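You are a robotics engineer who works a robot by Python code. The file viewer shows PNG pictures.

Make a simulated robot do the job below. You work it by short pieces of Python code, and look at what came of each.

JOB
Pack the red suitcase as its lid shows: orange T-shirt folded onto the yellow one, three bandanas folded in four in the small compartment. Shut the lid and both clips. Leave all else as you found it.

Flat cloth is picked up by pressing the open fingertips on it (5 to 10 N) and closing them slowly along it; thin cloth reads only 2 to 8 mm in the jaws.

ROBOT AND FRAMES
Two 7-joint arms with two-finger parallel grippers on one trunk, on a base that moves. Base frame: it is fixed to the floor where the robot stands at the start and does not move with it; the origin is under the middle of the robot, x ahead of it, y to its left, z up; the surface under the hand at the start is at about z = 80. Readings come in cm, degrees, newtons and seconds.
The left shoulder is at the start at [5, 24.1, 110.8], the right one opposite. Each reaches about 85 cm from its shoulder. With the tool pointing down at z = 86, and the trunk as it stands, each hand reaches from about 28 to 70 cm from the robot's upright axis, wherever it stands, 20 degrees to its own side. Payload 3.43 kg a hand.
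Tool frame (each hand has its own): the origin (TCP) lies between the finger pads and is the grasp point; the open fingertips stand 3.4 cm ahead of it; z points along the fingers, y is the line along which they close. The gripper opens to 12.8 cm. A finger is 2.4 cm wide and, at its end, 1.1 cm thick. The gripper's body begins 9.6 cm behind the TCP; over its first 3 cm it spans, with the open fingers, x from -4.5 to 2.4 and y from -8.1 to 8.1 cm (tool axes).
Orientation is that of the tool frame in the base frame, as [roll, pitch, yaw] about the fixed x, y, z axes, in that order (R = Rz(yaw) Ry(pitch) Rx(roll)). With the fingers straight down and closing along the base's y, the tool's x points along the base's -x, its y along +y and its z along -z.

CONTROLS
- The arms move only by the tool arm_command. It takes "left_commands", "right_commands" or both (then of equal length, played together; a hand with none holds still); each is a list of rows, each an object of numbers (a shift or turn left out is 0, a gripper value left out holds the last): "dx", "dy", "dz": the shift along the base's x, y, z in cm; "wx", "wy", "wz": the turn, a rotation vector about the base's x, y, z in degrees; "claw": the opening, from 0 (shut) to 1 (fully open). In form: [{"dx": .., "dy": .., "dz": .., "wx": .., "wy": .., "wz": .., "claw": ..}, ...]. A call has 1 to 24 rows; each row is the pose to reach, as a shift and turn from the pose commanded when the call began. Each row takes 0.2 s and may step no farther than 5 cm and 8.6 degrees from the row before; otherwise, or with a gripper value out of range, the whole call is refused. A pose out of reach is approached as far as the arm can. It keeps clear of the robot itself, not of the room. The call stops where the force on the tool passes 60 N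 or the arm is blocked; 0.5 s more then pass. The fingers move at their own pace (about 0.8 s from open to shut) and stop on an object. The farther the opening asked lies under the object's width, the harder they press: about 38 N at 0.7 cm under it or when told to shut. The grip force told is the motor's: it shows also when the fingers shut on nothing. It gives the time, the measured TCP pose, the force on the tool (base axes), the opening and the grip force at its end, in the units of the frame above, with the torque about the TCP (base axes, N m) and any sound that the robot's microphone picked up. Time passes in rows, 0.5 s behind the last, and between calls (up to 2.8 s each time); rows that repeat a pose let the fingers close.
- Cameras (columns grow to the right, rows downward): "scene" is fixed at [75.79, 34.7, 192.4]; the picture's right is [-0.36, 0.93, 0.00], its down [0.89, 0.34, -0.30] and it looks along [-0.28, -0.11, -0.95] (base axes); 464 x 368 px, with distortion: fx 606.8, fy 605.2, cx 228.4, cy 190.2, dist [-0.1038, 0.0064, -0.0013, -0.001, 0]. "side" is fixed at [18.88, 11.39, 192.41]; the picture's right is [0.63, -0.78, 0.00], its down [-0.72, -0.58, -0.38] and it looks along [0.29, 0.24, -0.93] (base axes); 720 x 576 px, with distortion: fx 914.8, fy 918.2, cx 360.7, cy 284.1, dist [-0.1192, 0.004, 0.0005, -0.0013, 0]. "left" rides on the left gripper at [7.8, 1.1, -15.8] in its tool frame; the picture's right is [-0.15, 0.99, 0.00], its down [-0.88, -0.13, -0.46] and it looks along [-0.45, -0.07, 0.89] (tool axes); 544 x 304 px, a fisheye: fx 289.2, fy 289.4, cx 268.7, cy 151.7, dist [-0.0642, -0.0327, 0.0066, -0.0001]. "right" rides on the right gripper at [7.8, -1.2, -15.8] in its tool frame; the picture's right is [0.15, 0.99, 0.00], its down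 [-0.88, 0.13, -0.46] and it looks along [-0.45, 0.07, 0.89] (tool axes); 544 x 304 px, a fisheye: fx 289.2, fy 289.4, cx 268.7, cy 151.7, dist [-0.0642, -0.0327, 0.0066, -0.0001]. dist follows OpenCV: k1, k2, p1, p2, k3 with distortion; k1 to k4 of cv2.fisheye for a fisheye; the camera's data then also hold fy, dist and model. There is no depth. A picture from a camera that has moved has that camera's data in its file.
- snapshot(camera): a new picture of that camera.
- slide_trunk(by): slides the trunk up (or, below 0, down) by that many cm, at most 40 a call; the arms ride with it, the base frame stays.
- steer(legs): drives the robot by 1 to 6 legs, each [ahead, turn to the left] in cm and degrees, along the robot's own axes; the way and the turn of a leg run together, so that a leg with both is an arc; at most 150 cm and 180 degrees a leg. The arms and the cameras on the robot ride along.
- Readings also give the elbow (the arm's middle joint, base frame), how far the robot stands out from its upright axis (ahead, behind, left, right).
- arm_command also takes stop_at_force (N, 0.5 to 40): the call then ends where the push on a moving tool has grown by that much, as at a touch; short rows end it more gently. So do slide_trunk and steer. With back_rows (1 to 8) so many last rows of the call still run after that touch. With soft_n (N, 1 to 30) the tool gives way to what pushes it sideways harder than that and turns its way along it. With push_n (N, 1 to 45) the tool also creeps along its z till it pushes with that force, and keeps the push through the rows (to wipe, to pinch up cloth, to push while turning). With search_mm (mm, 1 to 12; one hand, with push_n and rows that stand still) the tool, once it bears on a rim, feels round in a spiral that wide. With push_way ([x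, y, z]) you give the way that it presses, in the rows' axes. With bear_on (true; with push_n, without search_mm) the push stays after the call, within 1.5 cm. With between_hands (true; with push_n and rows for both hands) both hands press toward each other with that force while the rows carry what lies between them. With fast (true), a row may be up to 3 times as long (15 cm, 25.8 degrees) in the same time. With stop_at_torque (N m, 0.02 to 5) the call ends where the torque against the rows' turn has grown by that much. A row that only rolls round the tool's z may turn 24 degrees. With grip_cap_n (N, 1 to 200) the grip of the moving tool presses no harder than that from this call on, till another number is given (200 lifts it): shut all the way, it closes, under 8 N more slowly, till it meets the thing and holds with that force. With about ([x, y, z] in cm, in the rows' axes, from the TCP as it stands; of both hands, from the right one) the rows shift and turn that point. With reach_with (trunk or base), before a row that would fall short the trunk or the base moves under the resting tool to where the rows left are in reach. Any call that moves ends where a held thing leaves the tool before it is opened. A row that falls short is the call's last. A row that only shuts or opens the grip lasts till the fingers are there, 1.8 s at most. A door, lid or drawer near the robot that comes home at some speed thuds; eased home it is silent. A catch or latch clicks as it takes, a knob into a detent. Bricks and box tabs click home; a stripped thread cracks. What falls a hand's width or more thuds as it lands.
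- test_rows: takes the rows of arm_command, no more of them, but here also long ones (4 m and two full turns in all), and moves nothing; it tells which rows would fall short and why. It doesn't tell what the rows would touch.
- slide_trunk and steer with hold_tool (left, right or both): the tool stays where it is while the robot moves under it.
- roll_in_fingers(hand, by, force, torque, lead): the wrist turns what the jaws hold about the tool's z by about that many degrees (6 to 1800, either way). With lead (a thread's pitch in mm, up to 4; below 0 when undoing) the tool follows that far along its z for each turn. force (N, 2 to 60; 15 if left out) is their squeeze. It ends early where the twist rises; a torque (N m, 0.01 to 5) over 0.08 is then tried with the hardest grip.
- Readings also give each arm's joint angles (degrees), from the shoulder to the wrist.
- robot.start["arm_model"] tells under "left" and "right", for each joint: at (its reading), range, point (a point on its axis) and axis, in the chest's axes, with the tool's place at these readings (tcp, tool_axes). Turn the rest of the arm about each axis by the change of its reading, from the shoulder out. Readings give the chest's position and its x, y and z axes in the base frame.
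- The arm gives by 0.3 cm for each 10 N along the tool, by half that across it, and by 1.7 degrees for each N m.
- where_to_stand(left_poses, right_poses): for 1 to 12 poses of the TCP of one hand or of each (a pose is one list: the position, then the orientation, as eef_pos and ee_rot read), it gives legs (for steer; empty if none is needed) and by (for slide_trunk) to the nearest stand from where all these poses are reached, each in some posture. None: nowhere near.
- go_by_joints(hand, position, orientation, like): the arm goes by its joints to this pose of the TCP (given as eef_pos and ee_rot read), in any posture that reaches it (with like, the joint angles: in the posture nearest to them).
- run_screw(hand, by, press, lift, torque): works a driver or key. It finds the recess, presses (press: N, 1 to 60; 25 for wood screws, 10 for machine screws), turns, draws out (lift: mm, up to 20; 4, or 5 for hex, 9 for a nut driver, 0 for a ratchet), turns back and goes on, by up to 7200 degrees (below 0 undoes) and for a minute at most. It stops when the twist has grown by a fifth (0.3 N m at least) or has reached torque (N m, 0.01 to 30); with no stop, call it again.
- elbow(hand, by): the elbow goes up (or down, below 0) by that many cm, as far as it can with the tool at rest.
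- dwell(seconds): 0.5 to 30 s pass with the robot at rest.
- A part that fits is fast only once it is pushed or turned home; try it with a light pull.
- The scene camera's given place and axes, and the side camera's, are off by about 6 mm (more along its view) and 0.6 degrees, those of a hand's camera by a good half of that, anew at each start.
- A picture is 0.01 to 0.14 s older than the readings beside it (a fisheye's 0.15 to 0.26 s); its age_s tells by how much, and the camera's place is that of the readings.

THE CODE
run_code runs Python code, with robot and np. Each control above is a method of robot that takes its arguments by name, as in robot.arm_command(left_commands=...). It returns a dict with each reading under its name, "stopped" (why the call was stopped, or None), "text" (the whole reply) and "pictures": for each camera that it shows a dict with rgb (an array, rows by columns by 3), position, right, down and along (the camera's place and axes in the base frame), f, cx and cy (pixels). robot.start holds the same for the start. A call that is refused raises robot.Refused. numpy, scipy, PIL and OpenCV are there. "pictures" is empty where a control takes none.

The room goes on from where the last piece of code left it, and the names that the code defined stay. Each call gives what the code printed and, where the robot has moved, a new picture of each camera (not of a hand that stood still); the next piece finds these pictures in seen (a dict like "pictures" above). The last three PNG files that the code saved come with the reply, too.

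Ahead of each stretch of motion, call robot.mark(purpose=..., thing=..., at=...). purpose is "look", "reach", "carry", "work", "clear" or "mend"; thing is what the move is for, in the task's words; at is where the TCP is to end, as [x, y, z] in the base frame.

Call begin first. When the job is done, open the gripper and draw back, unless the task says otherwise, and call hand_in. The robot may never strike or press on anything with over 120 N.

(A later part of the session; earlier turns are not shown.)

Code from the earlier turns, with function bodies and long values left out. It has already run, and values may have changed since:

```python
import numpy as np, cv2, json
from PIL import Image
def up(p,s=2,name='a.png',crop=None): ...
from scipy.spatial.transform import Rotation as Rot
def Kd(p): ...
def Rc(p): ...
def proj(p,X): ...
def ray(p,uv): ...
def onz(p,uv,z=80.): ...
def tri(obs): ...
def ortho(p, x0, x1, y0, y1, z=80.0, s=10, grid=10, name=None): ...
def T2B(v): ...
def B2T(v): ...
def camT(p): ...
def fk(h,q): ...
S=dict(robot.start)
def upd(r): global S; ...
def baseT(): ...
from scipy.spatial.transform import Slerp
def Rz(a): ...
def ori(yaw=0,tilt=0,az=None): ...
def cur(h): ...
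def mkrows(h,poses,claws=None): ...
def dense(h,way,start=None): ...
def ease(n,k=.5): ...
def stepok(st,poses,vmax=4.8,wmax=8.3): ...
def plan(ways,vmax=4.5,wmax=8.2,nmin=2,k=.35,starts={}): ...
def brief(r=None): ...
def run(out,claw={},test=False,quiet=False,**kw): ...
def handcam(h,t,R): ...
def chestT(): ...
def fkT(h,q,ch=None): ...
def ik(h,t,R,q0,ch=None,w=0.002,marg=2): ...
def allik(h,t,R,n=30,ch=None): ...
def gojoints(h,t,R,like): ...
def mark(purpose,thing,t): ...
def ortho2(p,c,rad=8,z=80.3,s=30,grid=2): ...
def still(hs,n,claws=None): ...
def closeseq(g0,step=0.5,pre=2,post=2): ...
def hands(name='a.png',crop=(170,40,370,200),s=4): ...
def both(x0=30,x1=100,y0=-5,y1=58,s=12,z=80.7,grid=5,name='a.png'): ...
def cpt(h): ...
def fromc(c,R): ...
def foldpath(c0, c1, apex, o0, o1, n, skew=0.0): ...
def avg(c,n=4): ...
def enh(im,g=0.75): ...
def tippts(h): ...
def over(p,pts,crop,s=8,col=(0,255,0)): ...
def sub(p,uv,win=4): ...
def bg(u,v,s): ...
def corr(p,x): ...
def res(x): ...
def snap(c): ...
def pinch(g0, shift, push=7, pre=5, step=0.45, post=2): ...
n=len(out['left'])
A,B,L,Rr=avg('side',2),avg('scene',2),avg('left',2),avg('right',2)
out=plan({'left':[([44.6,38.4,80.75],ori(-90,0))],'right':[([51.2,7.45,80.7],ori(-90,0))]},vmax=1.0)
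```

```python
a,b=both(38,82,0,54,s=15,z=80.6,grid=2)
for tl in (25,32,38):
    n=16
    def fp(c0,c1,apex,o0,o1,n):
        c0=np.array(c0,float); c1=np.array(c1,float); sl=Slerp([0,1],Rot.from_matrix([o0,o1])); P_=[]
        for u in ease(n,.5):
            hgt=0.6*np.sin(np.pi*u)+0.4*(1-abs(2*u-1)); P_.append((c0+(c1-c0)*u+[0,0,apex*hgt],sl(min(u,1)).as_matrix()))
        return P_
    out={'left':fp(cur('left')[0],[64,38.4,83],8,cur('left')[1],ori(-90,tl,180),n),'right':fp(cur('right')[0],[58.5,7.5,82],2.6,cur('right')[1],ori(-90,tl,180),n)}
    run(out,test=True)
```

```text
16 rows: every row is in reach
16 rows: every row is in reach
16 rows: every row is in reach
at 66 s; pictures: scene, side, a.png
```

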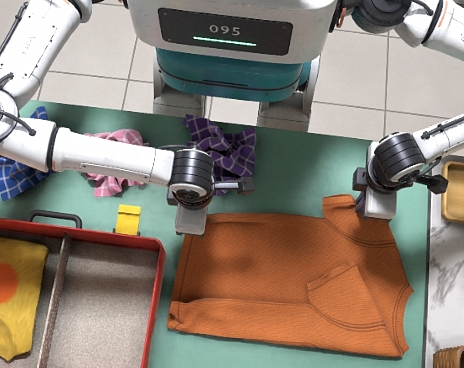

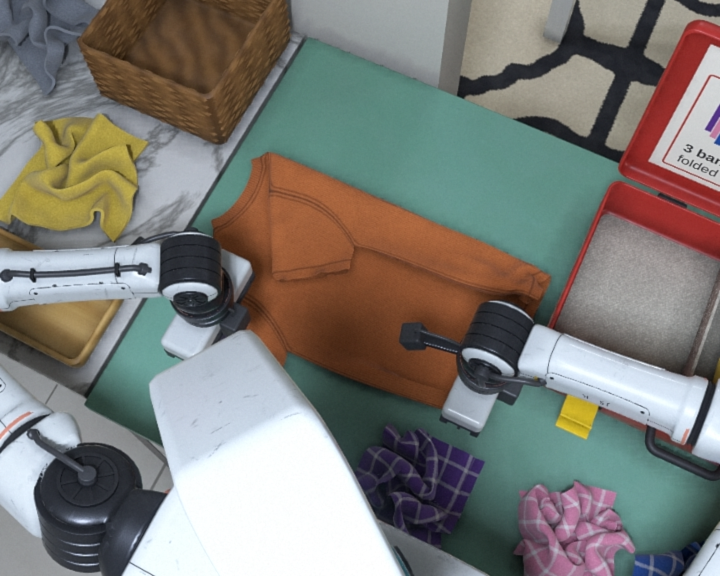

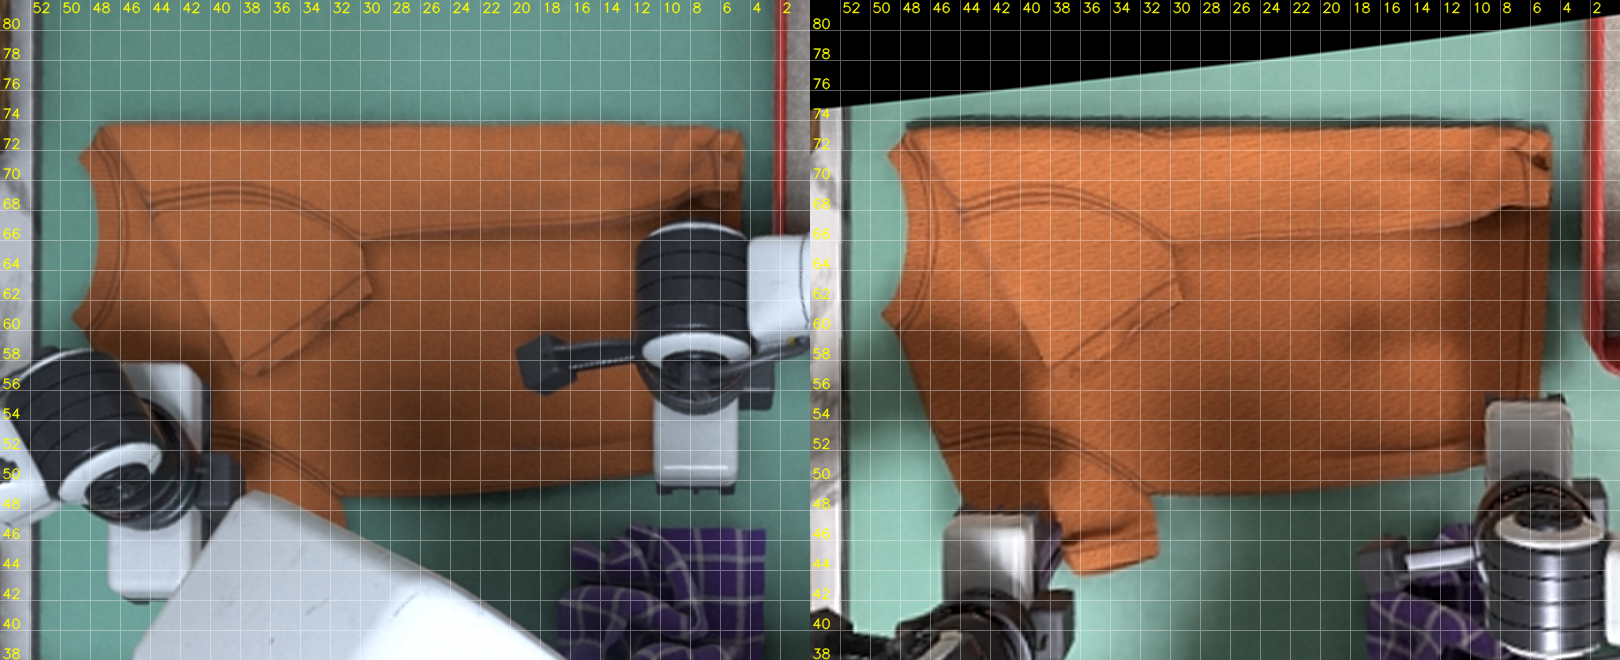

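```python
n=16
out={'left':[cur('left')]*2+fp(cur('left')[0],[63.6,38.2,83],7.5,cur('left')[1],ori(-90,36,180),n),'right':[cur('right')]*2+fp(cur('right')[0],[57.8,7.5,82],2.4,cur('right')[1],ori(-90,36,180),n)}
r=run(out,claw={'left':0,'right':0}); a,b=both(44,82,0,54,s=15,z=80.8,grid=2); hands('b.png',(100,0,440,220),2.5)
```

```text
stopped: None | t 69.8
left tip [63.65 38.23 82.68] tilt 36 az 179 y [ 0.81 -0.   -0.59] F [-0.8  0.7  0. ] gap 0.44 grip 8.3 q [88.7, 21.6, -105.0, 36.2, 110.6, -114.8, -75.0]
right tip [57.91  7.46 81.6 ] tilt 36 az -180 y [ 0.81  0.   -0.59] F [-1.5 -2.1 -1. ] gap 0.49 grip 7.6 q [85.2, -1.2, -97.2, 43.6, -62.7, 107.5, -43.4]
left joints allow a turn about the tool's z of: [90.0, -250.0] | right joints allow a turn about the tool's z of: [230.0, -130.0]
at 70 s; pictures: scene, right, left, side, a.png, b.png
```

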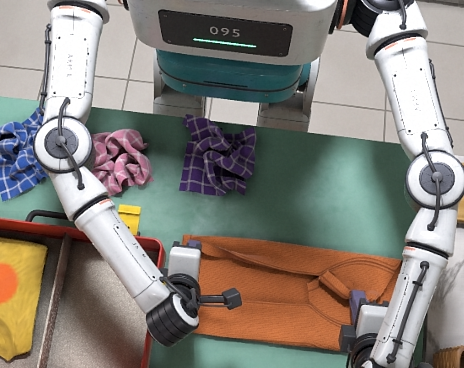

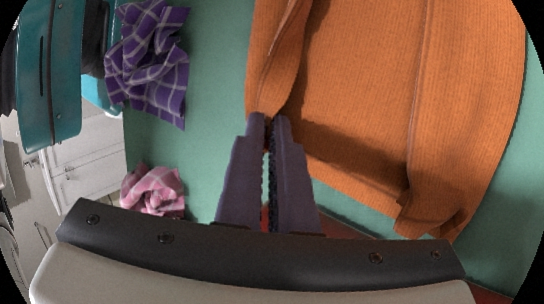

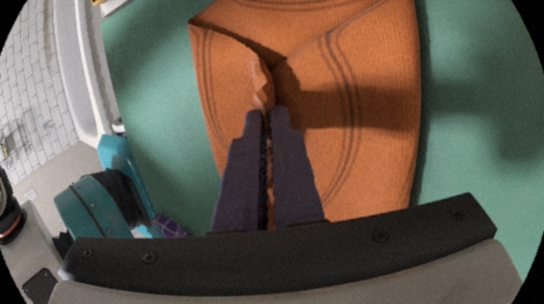

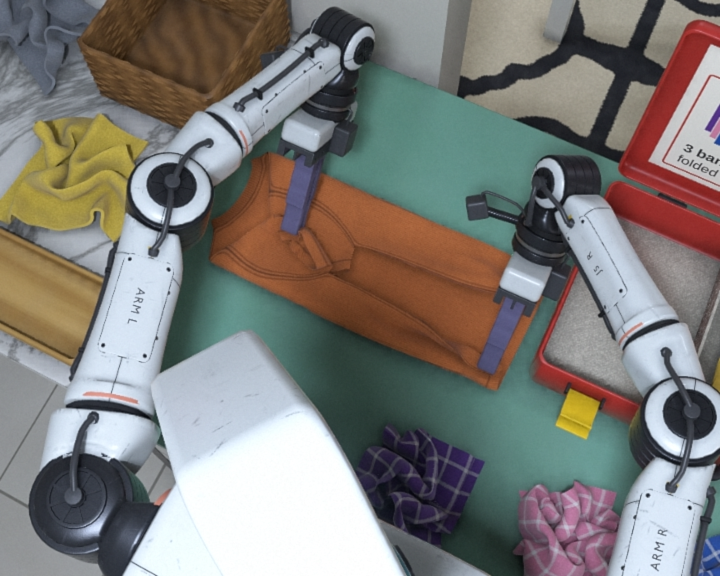

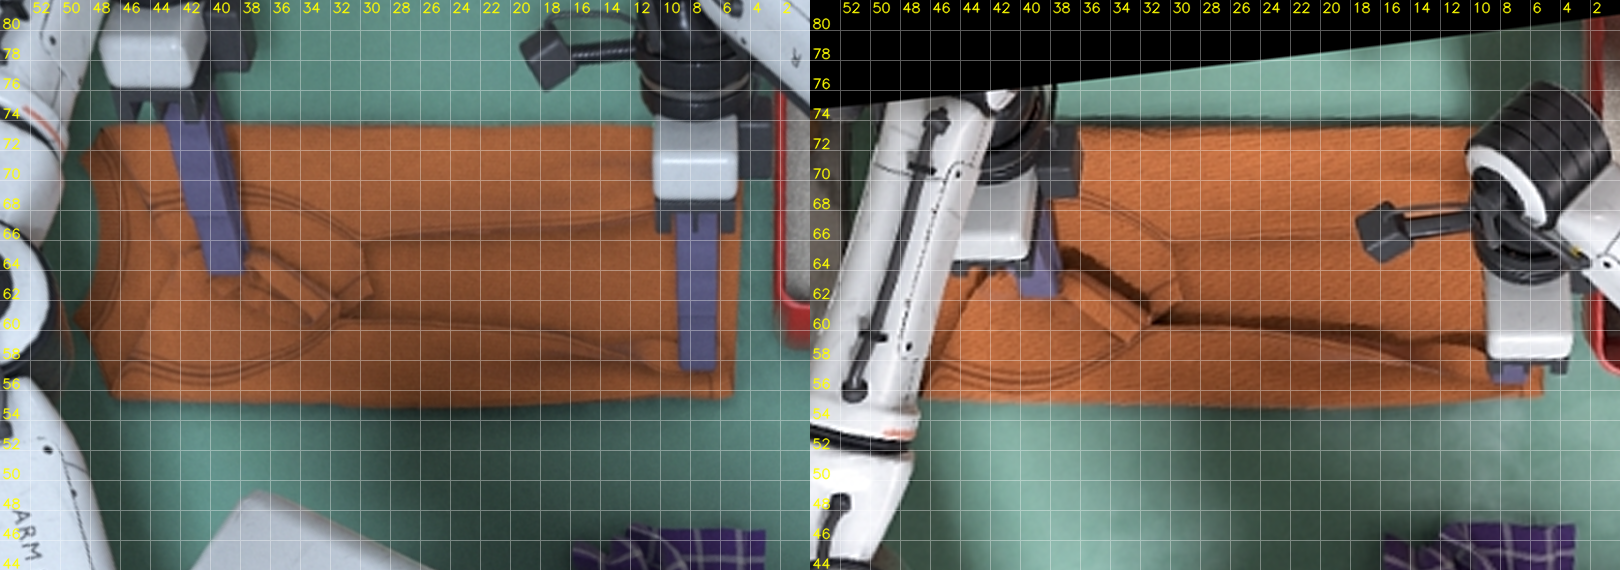

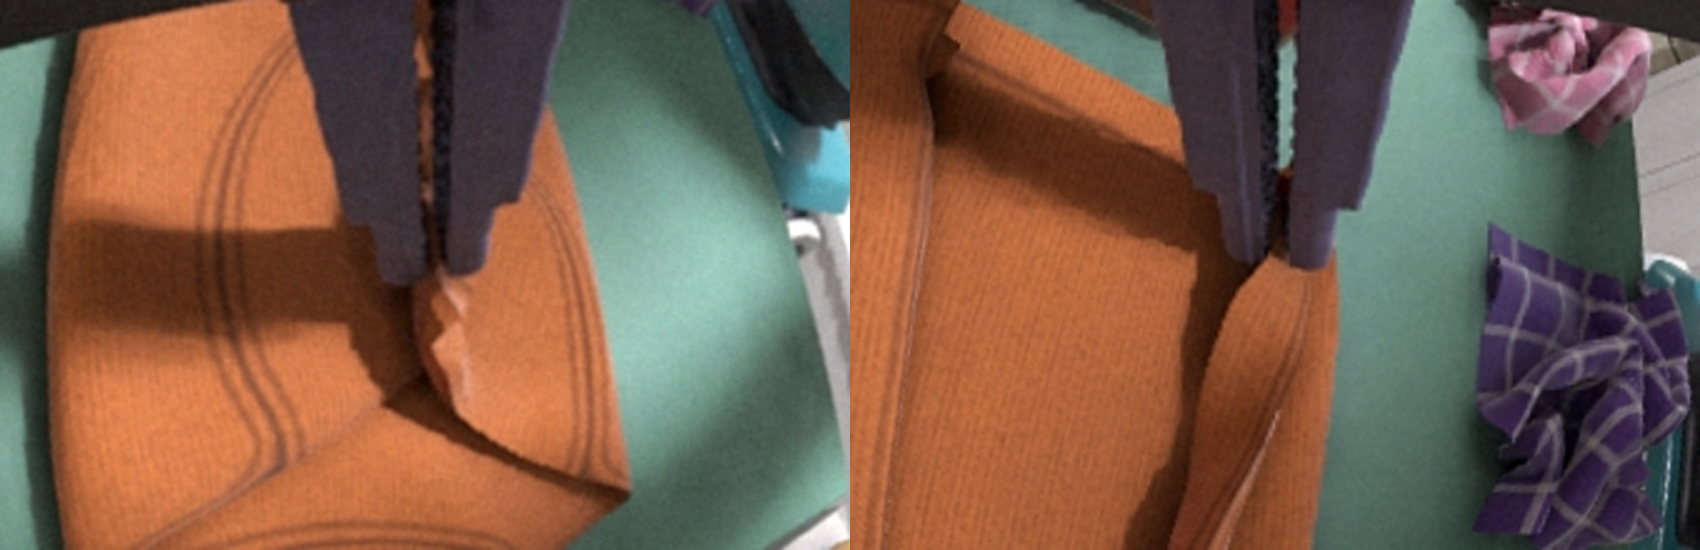

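```python
o1=plan({'left':[([65.4,38.2,82.4],ori(-90,33,180))],'right':[([59.3,7.4,81.6],ori(-90,34,180))]},vmax=0.8)
mark('clear','orange T-shirt (near fold)',[65,38,85])
o2={'left':[([65.2,38.2,82.7],ori(-90,28,180)),([65.2,38.2,82.9],ori(-90,22,180)),([65.4,38.2,83.6],ori(-90,15,180)),([65.2,38.2,85],ori(-90,8,180))],
    'right':[([59.1,7.4,81.9],ori(-90,28,180)),([59.2,7.4,82.1],ori(-90,22,180)),([59.8,7.4,82.9],ori(-90,15,180)),([60.2,7.4,85],ori(-90,8,180))]}
out={h:o1[h]+[o1[h][-1]]+[(np.array(t,float),R) for t,R in o2[h]] for h in o1}; n=len(o1['left'])
r=run(out,claw={h:[0]*n+[1.6/12.8]+[3.0/12.8]*4 for h in out}); a,b=both(44,82,0,54,s=15,z=80.8,grid=2); hands('b.png',(100,0,440,220),2.5)
```

```text
stopped: None | t 72.4
left tip [65.32 38.16 84.98] tilt 8 az -178 y [ 0.99  0.   -0.14] F [ 0.4 -0.6 -0.8] gap 3.04 grip 0.1 q [98.9, 45.4, -101.9, 82.5, 101.8, -91.5, -53.4]
right tip [60.21  7.4  84.98] tilt 8 az 179 y [ 0.99  0.   -0.14] F [-1.  -2.  -1.4] gap 2.99 grip 0.0 q [96.6, 13.2, -97.3, 82.3, -75.5, 88.1, -22.5]
left joints allow a turn about the tool's z of: [120.0, -230.0] | right joints allow a turn about the tool's z of: [220.0, -150.0]
at 72 s; pictures: scene, right, left, side, a.png, b.png
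```

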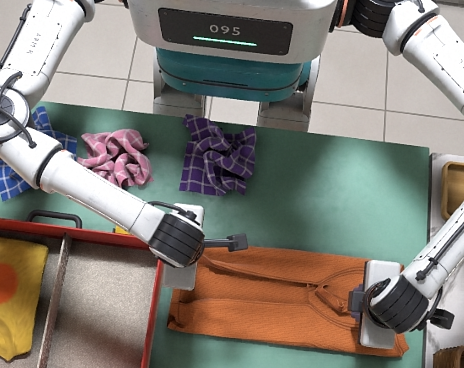

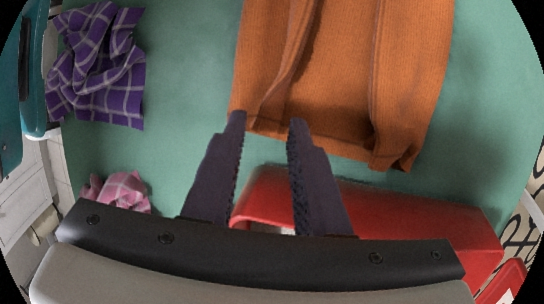

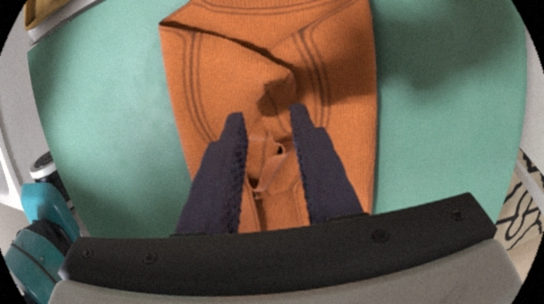

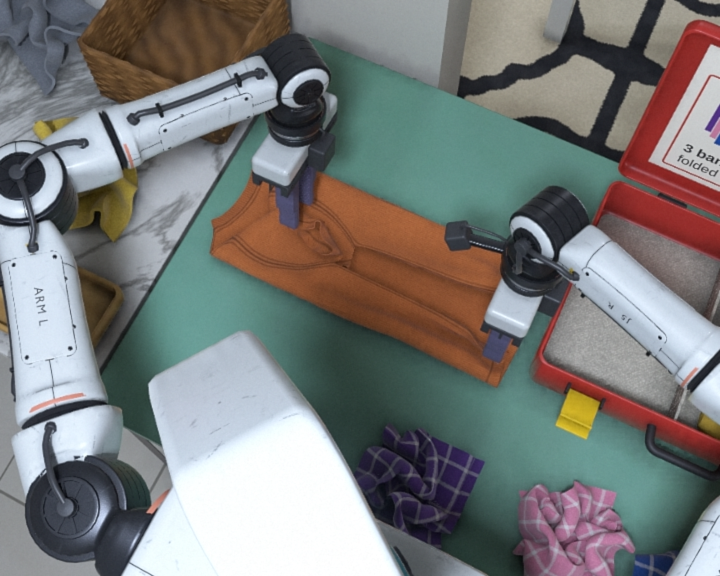

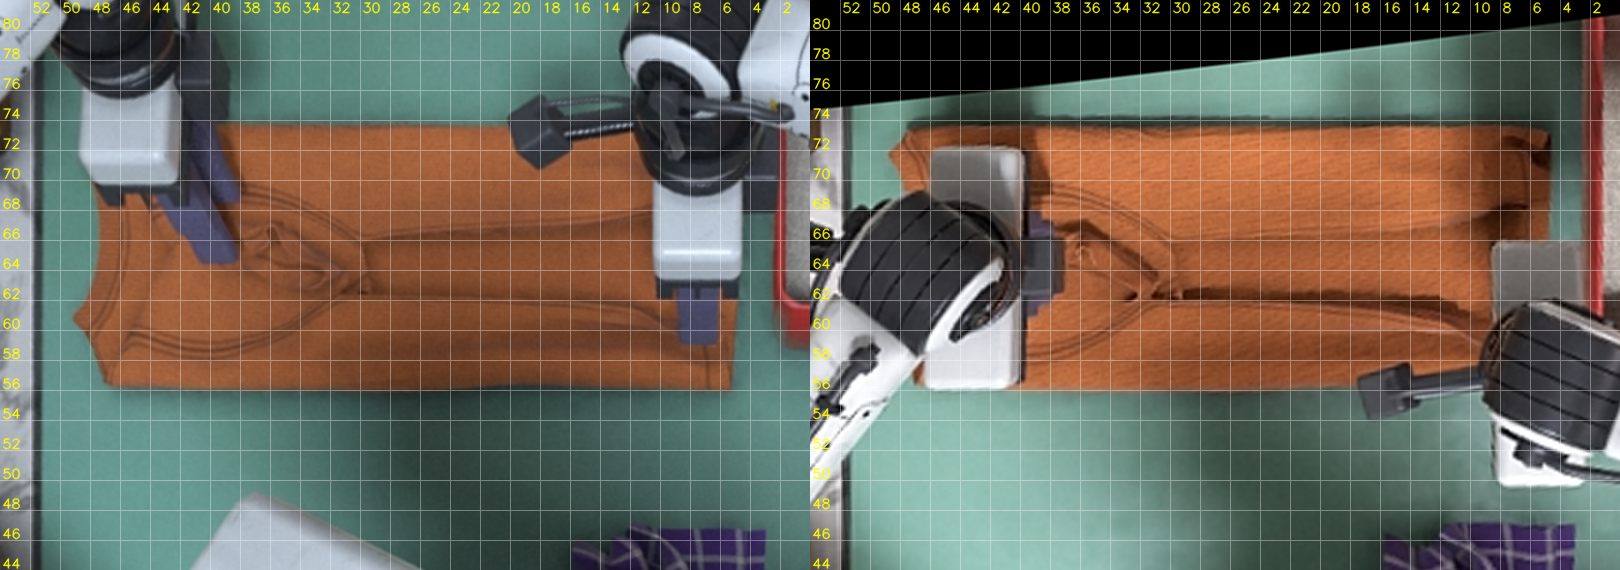

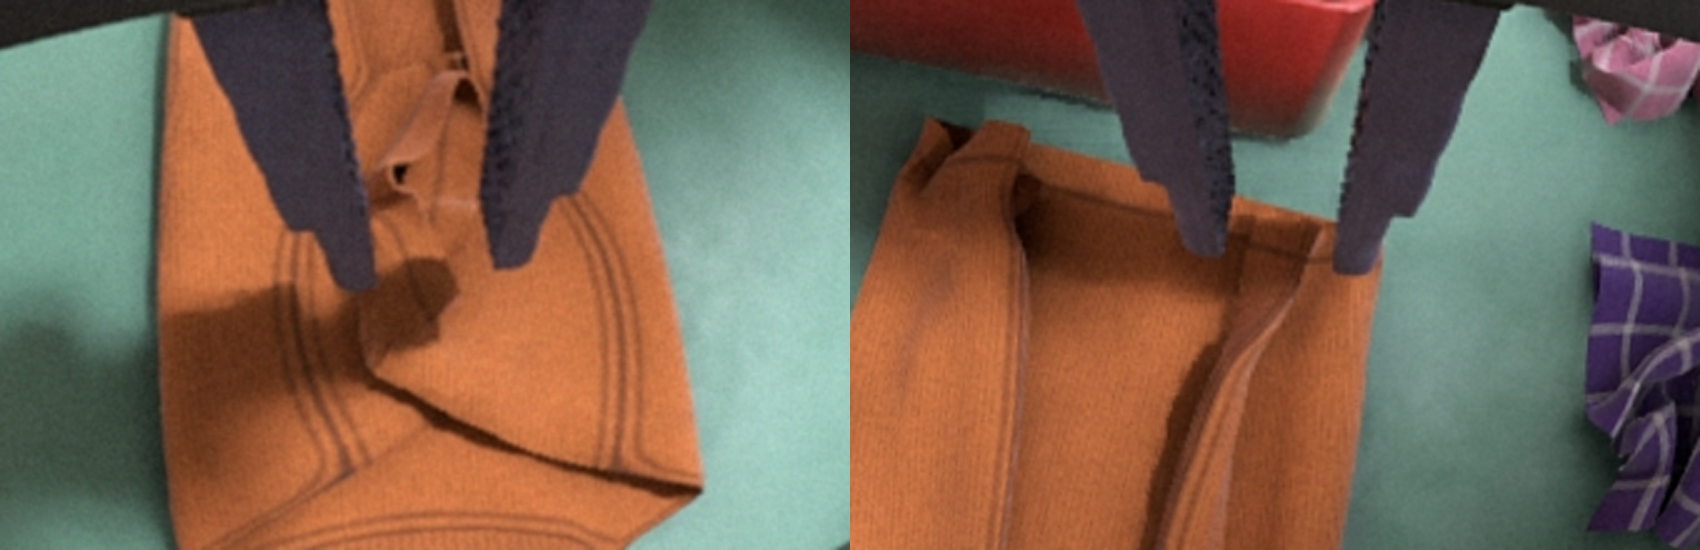

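```python
mark('reach','orange T-shirt (hem)',[64.4,7.8,80.3])
out=plan({'left':[([65,26,88],ori(-50,3,0)),([64.4,7.9,83],ori(0,0))],'right':[([54,-3,94],ori(-45,0)),([48,-14,96],ori(0,0))]})
t=run(out,test=True)
n=16; o=fp([64.4,9.2,80.3],[64.5,42,84],15,ori(0,0),ori(0,38,-90),n)
q=S['left_joint angles']
for tt,R in o[::3]+[o[-1]]:
    q,e=ik('left',tt,R,q); print(tt.round(0),q.round(0),round(e,2))
if 'every row' in t['text']:
    r=run(out,claw={'left':3.3/12.8,'right':3.3/12.8})
    A,B,L=avg('side',2),avg('scene',2),avg('left',2)
    Image.fromarray(enh(np.hstack([ortho(p,52,78,0,26,z=80.3,s=20,grid=2) for p in(A,B,L)]))).save('b.png')
```

```text
14 rows: every row is in reach
[64. 10. 82.] [  98.   11. -104.   80.  100.  -78.   68.] 0.0
[64. 16. 89.] [103.  25. -99.  89. 105. -80.  62.] 0.0
[64. 23. 96.] [106.  41. -93.  92. 112. -84.  52.] 0.0
[64. 31. 95.] [102.  56. -91.  92. 117. -83.  37.] 0.0
[64. 37. 89.] [ 93.  65. -92.  86. 122. -79.  18.] 0.0
[64. 42. 84.] [ 85.  67. -92.  76. 128. -78.   3.] 0.0
[64. 42. 84.] [ 85.  67. -92.  76. 128. -78.   3.] 0.0
stopped: None | t 75.6
left tip [64.28  7.89 82.98] tilt 0 az -161 y [-0.  1. -0.] F [ 0.2 -0.9 -1.2] gap 3.34 grip 0.1 q [98.1, 5.4, -103.3, 75.0, 101.4, -80.2, 68.2]
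right tip [ 47.98 -14.    95.97] tilt 0 az 27 y [-0.  1.  0.] F [ 0.  -0.4 -0.1] gap 3.29 grip 0.1 q [104.9, 61.4, -79.9, 128.7, -69.6, 103.1, -110.1]
left joints allow a turn about the tool's z of: [240.0, -120.0] | right joints allow a turn about the tool's z of: [290.0, -60.0]
at 76 s; pictures: scene, right, left, side, b.png
```

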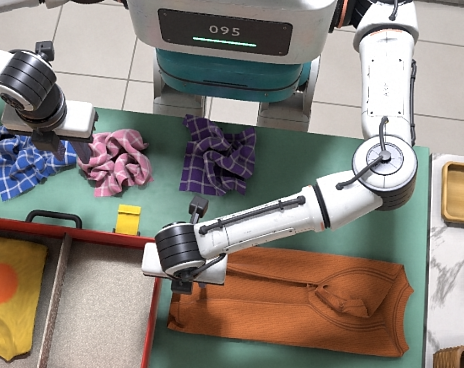

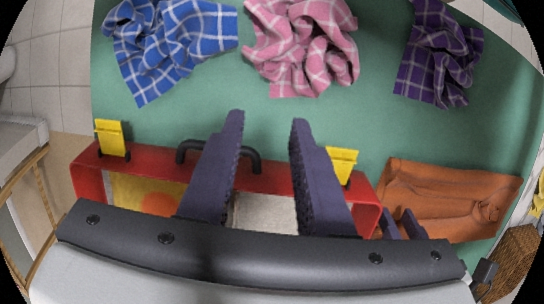

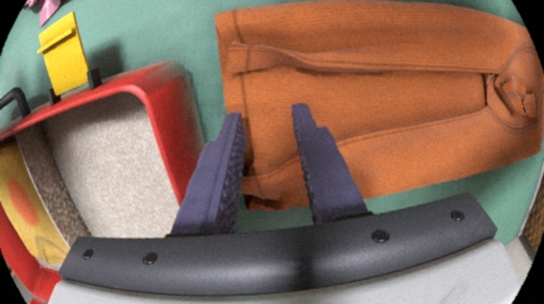

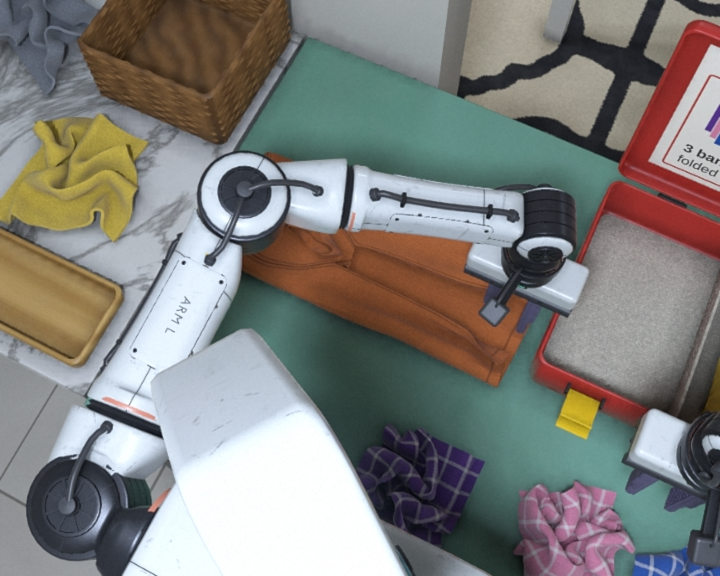

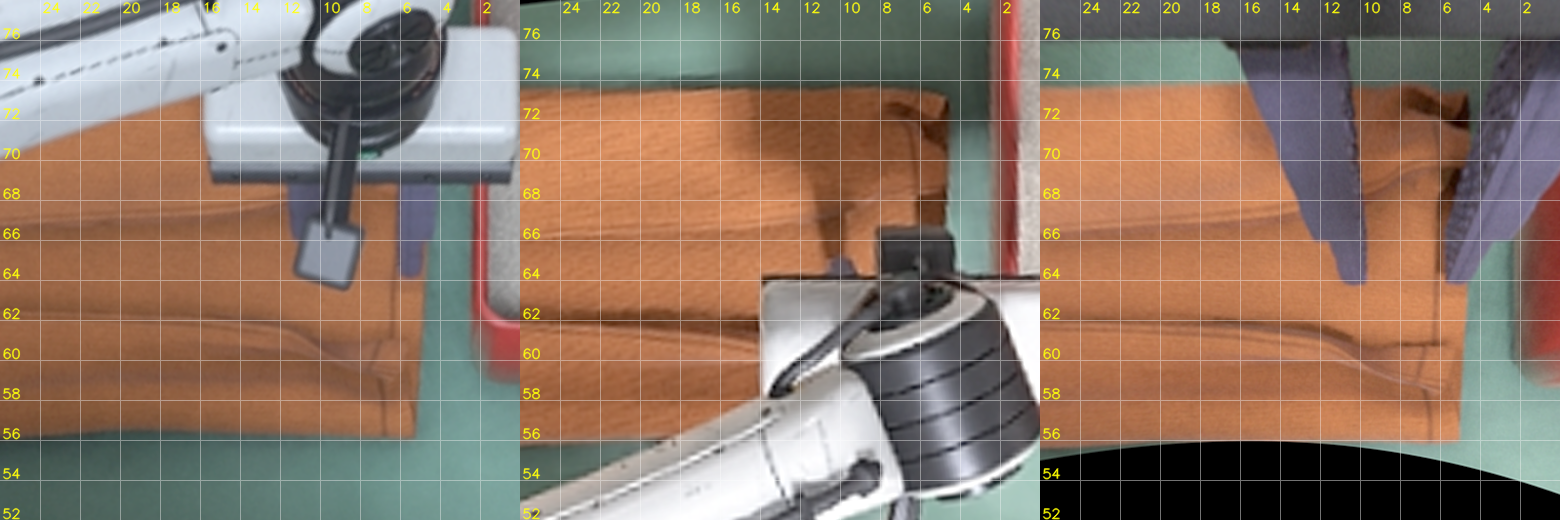

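```python
def pinch(g0,shift,push=7,pre=5,step=0.5,glast=0.9):
    n=max(int(np.ceil((g-glast)/step-1e-6)) for g in g0.values()); args={}
    for h,g in g0.items():
        rows=[{'dx':0.,'claw':g/12.8} for i in range(pre)]
        for i in range(1,n+1):
            d=T2B(np.array(shift.get(h,[0,0,0]),float)*i/n); rows.append({'dx':float(d[0]),'dy':float(d[1]),'claw':(g+(glast-g)*i/n)/12.8})
        rows+=[dict(rows[-1]),dict(rows[-1],claw=0.),dict(rows[-1],claw=0.)]
        args[h+'_commands']=rows
    r=upd(robot.arm_command(**args,push_n=push,push_way=[0,0,-1])); brief(r); return r
mark('work','orange T-shirt (fold hem to collar)',[64.8,42,84])
r=run(plan({'left':[([64.8,7.65,80.7],ori(0,0))]},vmax=1.2),quiet=True)
r=pinch({'left':3.3},{'left':[0,1.2,0]},push=8)
up(enh(np.rot90(snap('left')['rgb'],2)),3,'a.png')
```

```text
stopped: None | t 79.5
left tip [64.89  8.74 80.26] tilt 1 az -72 y [ 0.01  1.   -0.01] F [-0.1 -1.9 10.1] gap 0.44 grip 25.4 q [95.1, 6.6, -104.2, 75.1, 98.6, -77.6, 66.9]
right tip [ 47.94 -13.97  95.99] tilt 0 az -0 y [-0.  1. -0.] F [ 0.3 -0.5  1.2] gap 3.29 grip 0.2 q [104.9, 61.2, -80.0, 128.6, -69.6, 103.1, -109.9]
left joints allow a turn about the tool's z of: [240.0, -120.0]
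at 80 s; pictures: scene, left, side, a.png
```

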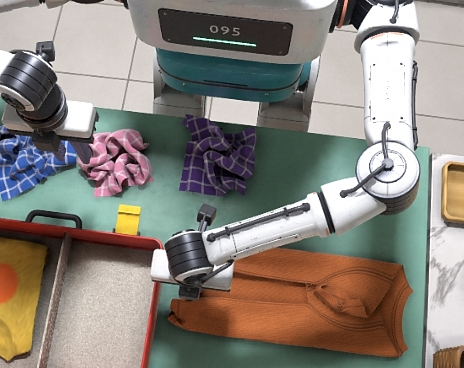

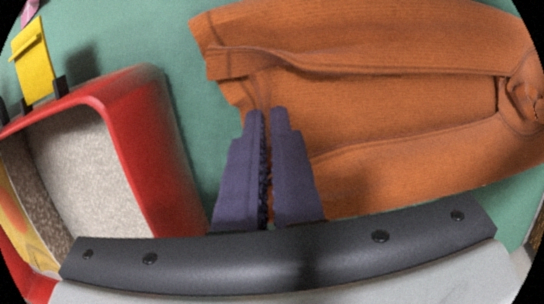

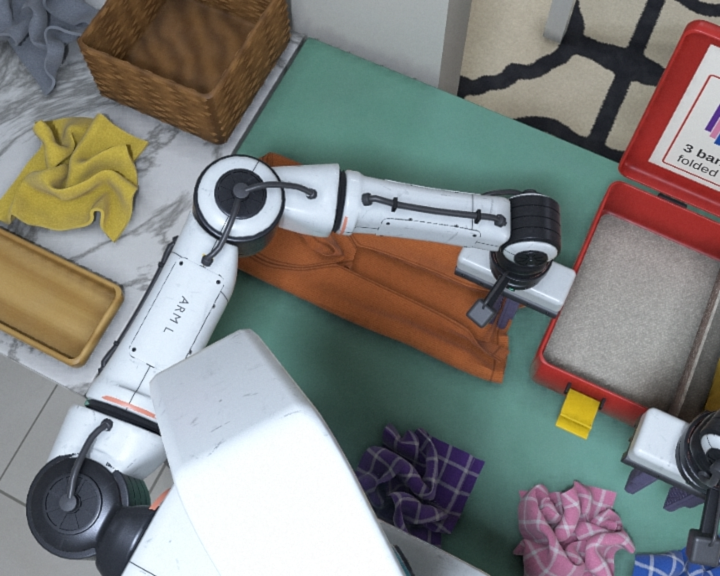

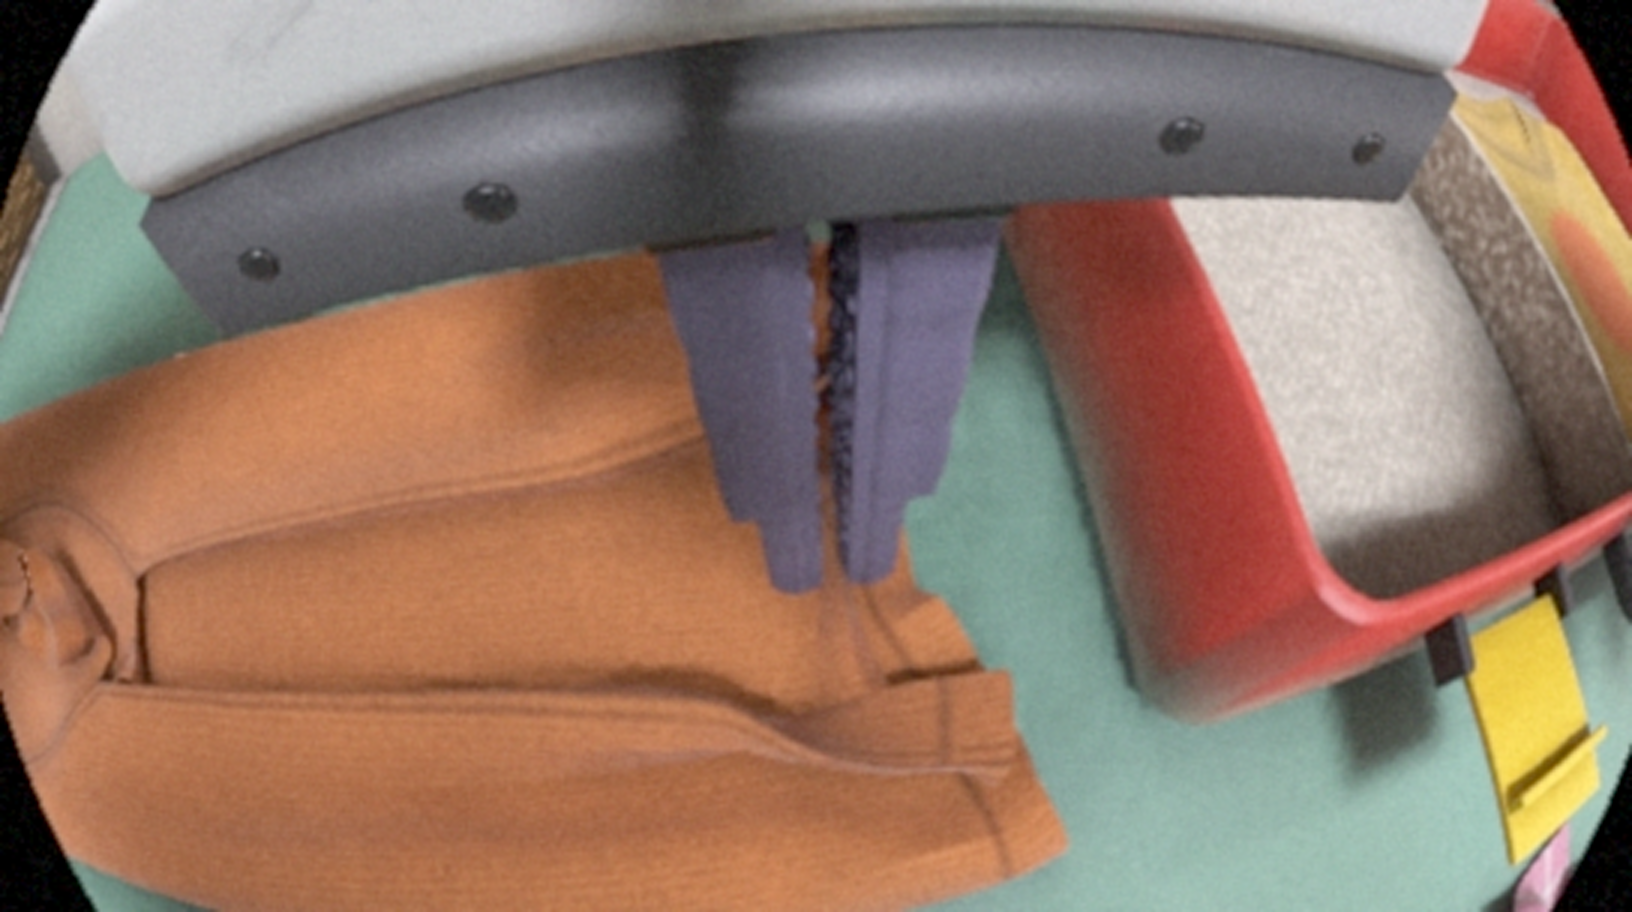

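```python
def via(h,way,vmax=3.0,**k): return plan({h:way},vmax=vmax,**k)[h]
out={'left':via('left',[([64.85,11.5,84.5],ori(0,2,-90)),([64.85,18,91],ori(0,8,-90)),([64.85,26.5,96],ori(0,20,-90)),([64.85,34,92],ori(0,31,-90)),([64.85,40,86.5],ori(0,38,-90))],vmax=2.6)}
t=run(out,test=True)
if 'every row' in t['text']:
    r=run(out); a,b=both(46,84,0,54,s=15,z=81.2,grid=2); hands('b.png',(0,0,544,304),1.6)
```

```text
21 rows: every row is in reach
stopped: None | t 84.4
left tip [64.84 40.12 85.98] tilt 38 az -90 y [-0.    0.79 -0.61] F [-1.  -1.3  0.3] gap 0.43 grip 24.8 q [85.4, 66.1, -90.1, 78.7, 126.3, -78.4, 7.8]
right tip [ 48.01 -13.97  96.02] tilt 0 az -0 y [-0.  1. -0.] F [-0.2 -1.1 -1.1] gap 3.29 grip 0.0 q [104.9, 61.2, -80.0, 128.6, -69.7, 103.1, -109.9]
left joints allow a turn about the tool's z of: [180.0, -170.0]
at 85 s; pictures: scene, left, side, a.png, b.png
```

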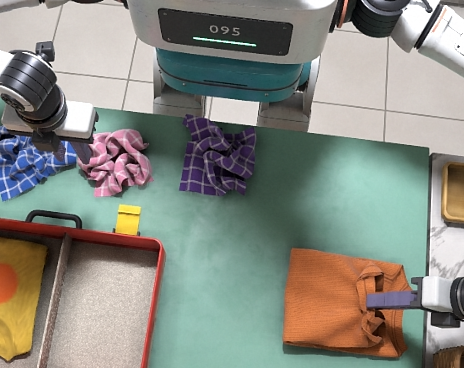

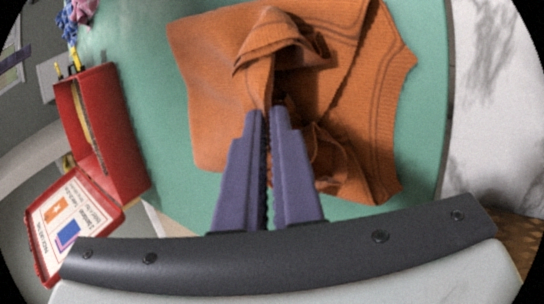

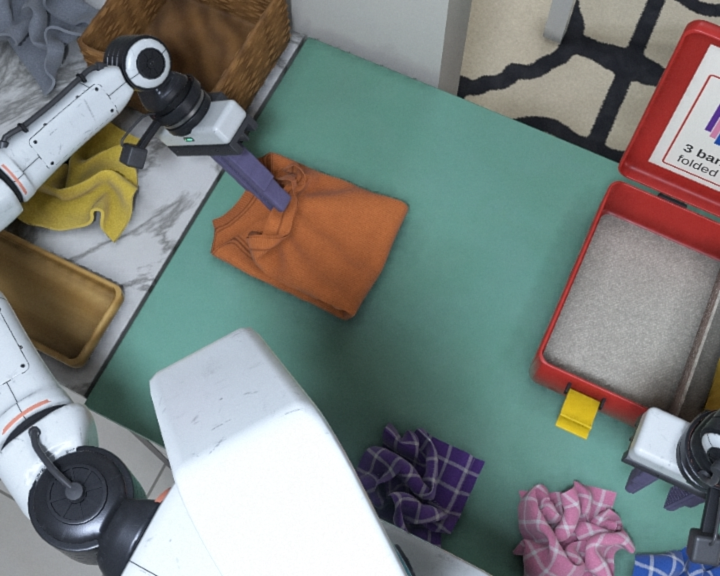

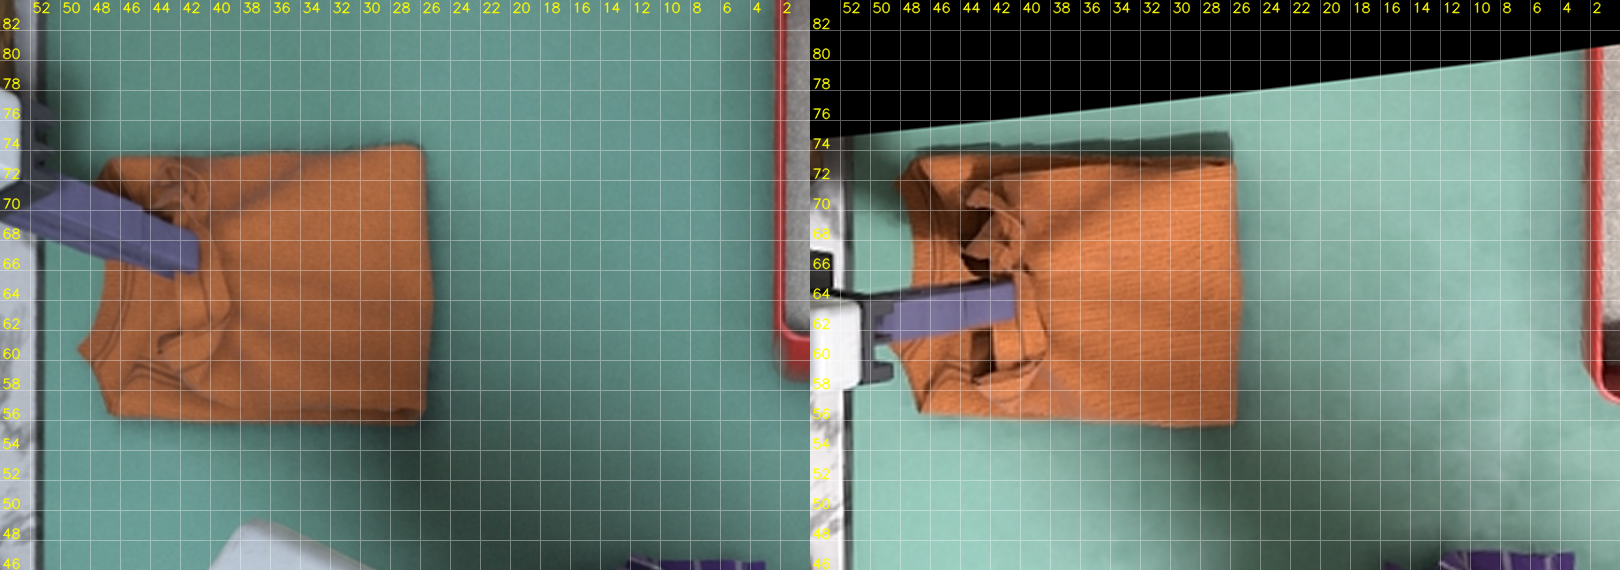

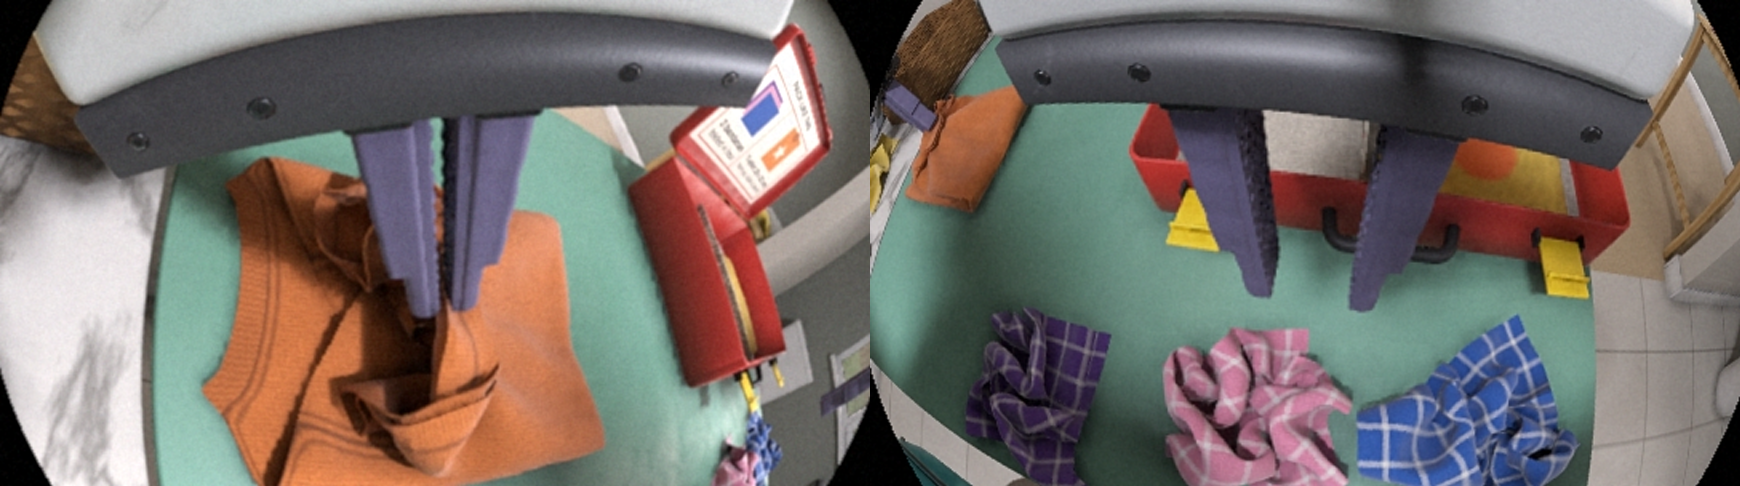

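```python
o=via('left',[([64.85,43.8,83.2],ori(0,42,-90))],vmax=1.2)
r=run({'left':o}); a,b=both(46,84,10,54,s=18,z=81.2,grid=2); up(enh(np.rot90(avg('left',2)['rgb'],2)),3,'b.png')
```

```text
stopped: None | t 86.1
left tip [64.87 43.77 83.26] tilt 42 az -90 y [-0.    0.74 -0.67] F [-0.2 -1.5  1.1] gap 0.43 grip 25.3 q [79.4, 65.8, -88.8, 68.1, 131.7, -81.0, -4.4]
right tip [ 48.01 -13.97  96.02] tilt 0 az -0 y [-0.  1. -0.] F [-0.1 -1.  -1. ] gap 3.29 grip 0.1 q [104.9, 61.2, -80.0, 128.6, -69.7, 103.1, -109.9]
left joints allow a turn about the tool's z of: [170.0, -180.0]
at 88 s; pictures: scene, left, side, a.png, b.png
```

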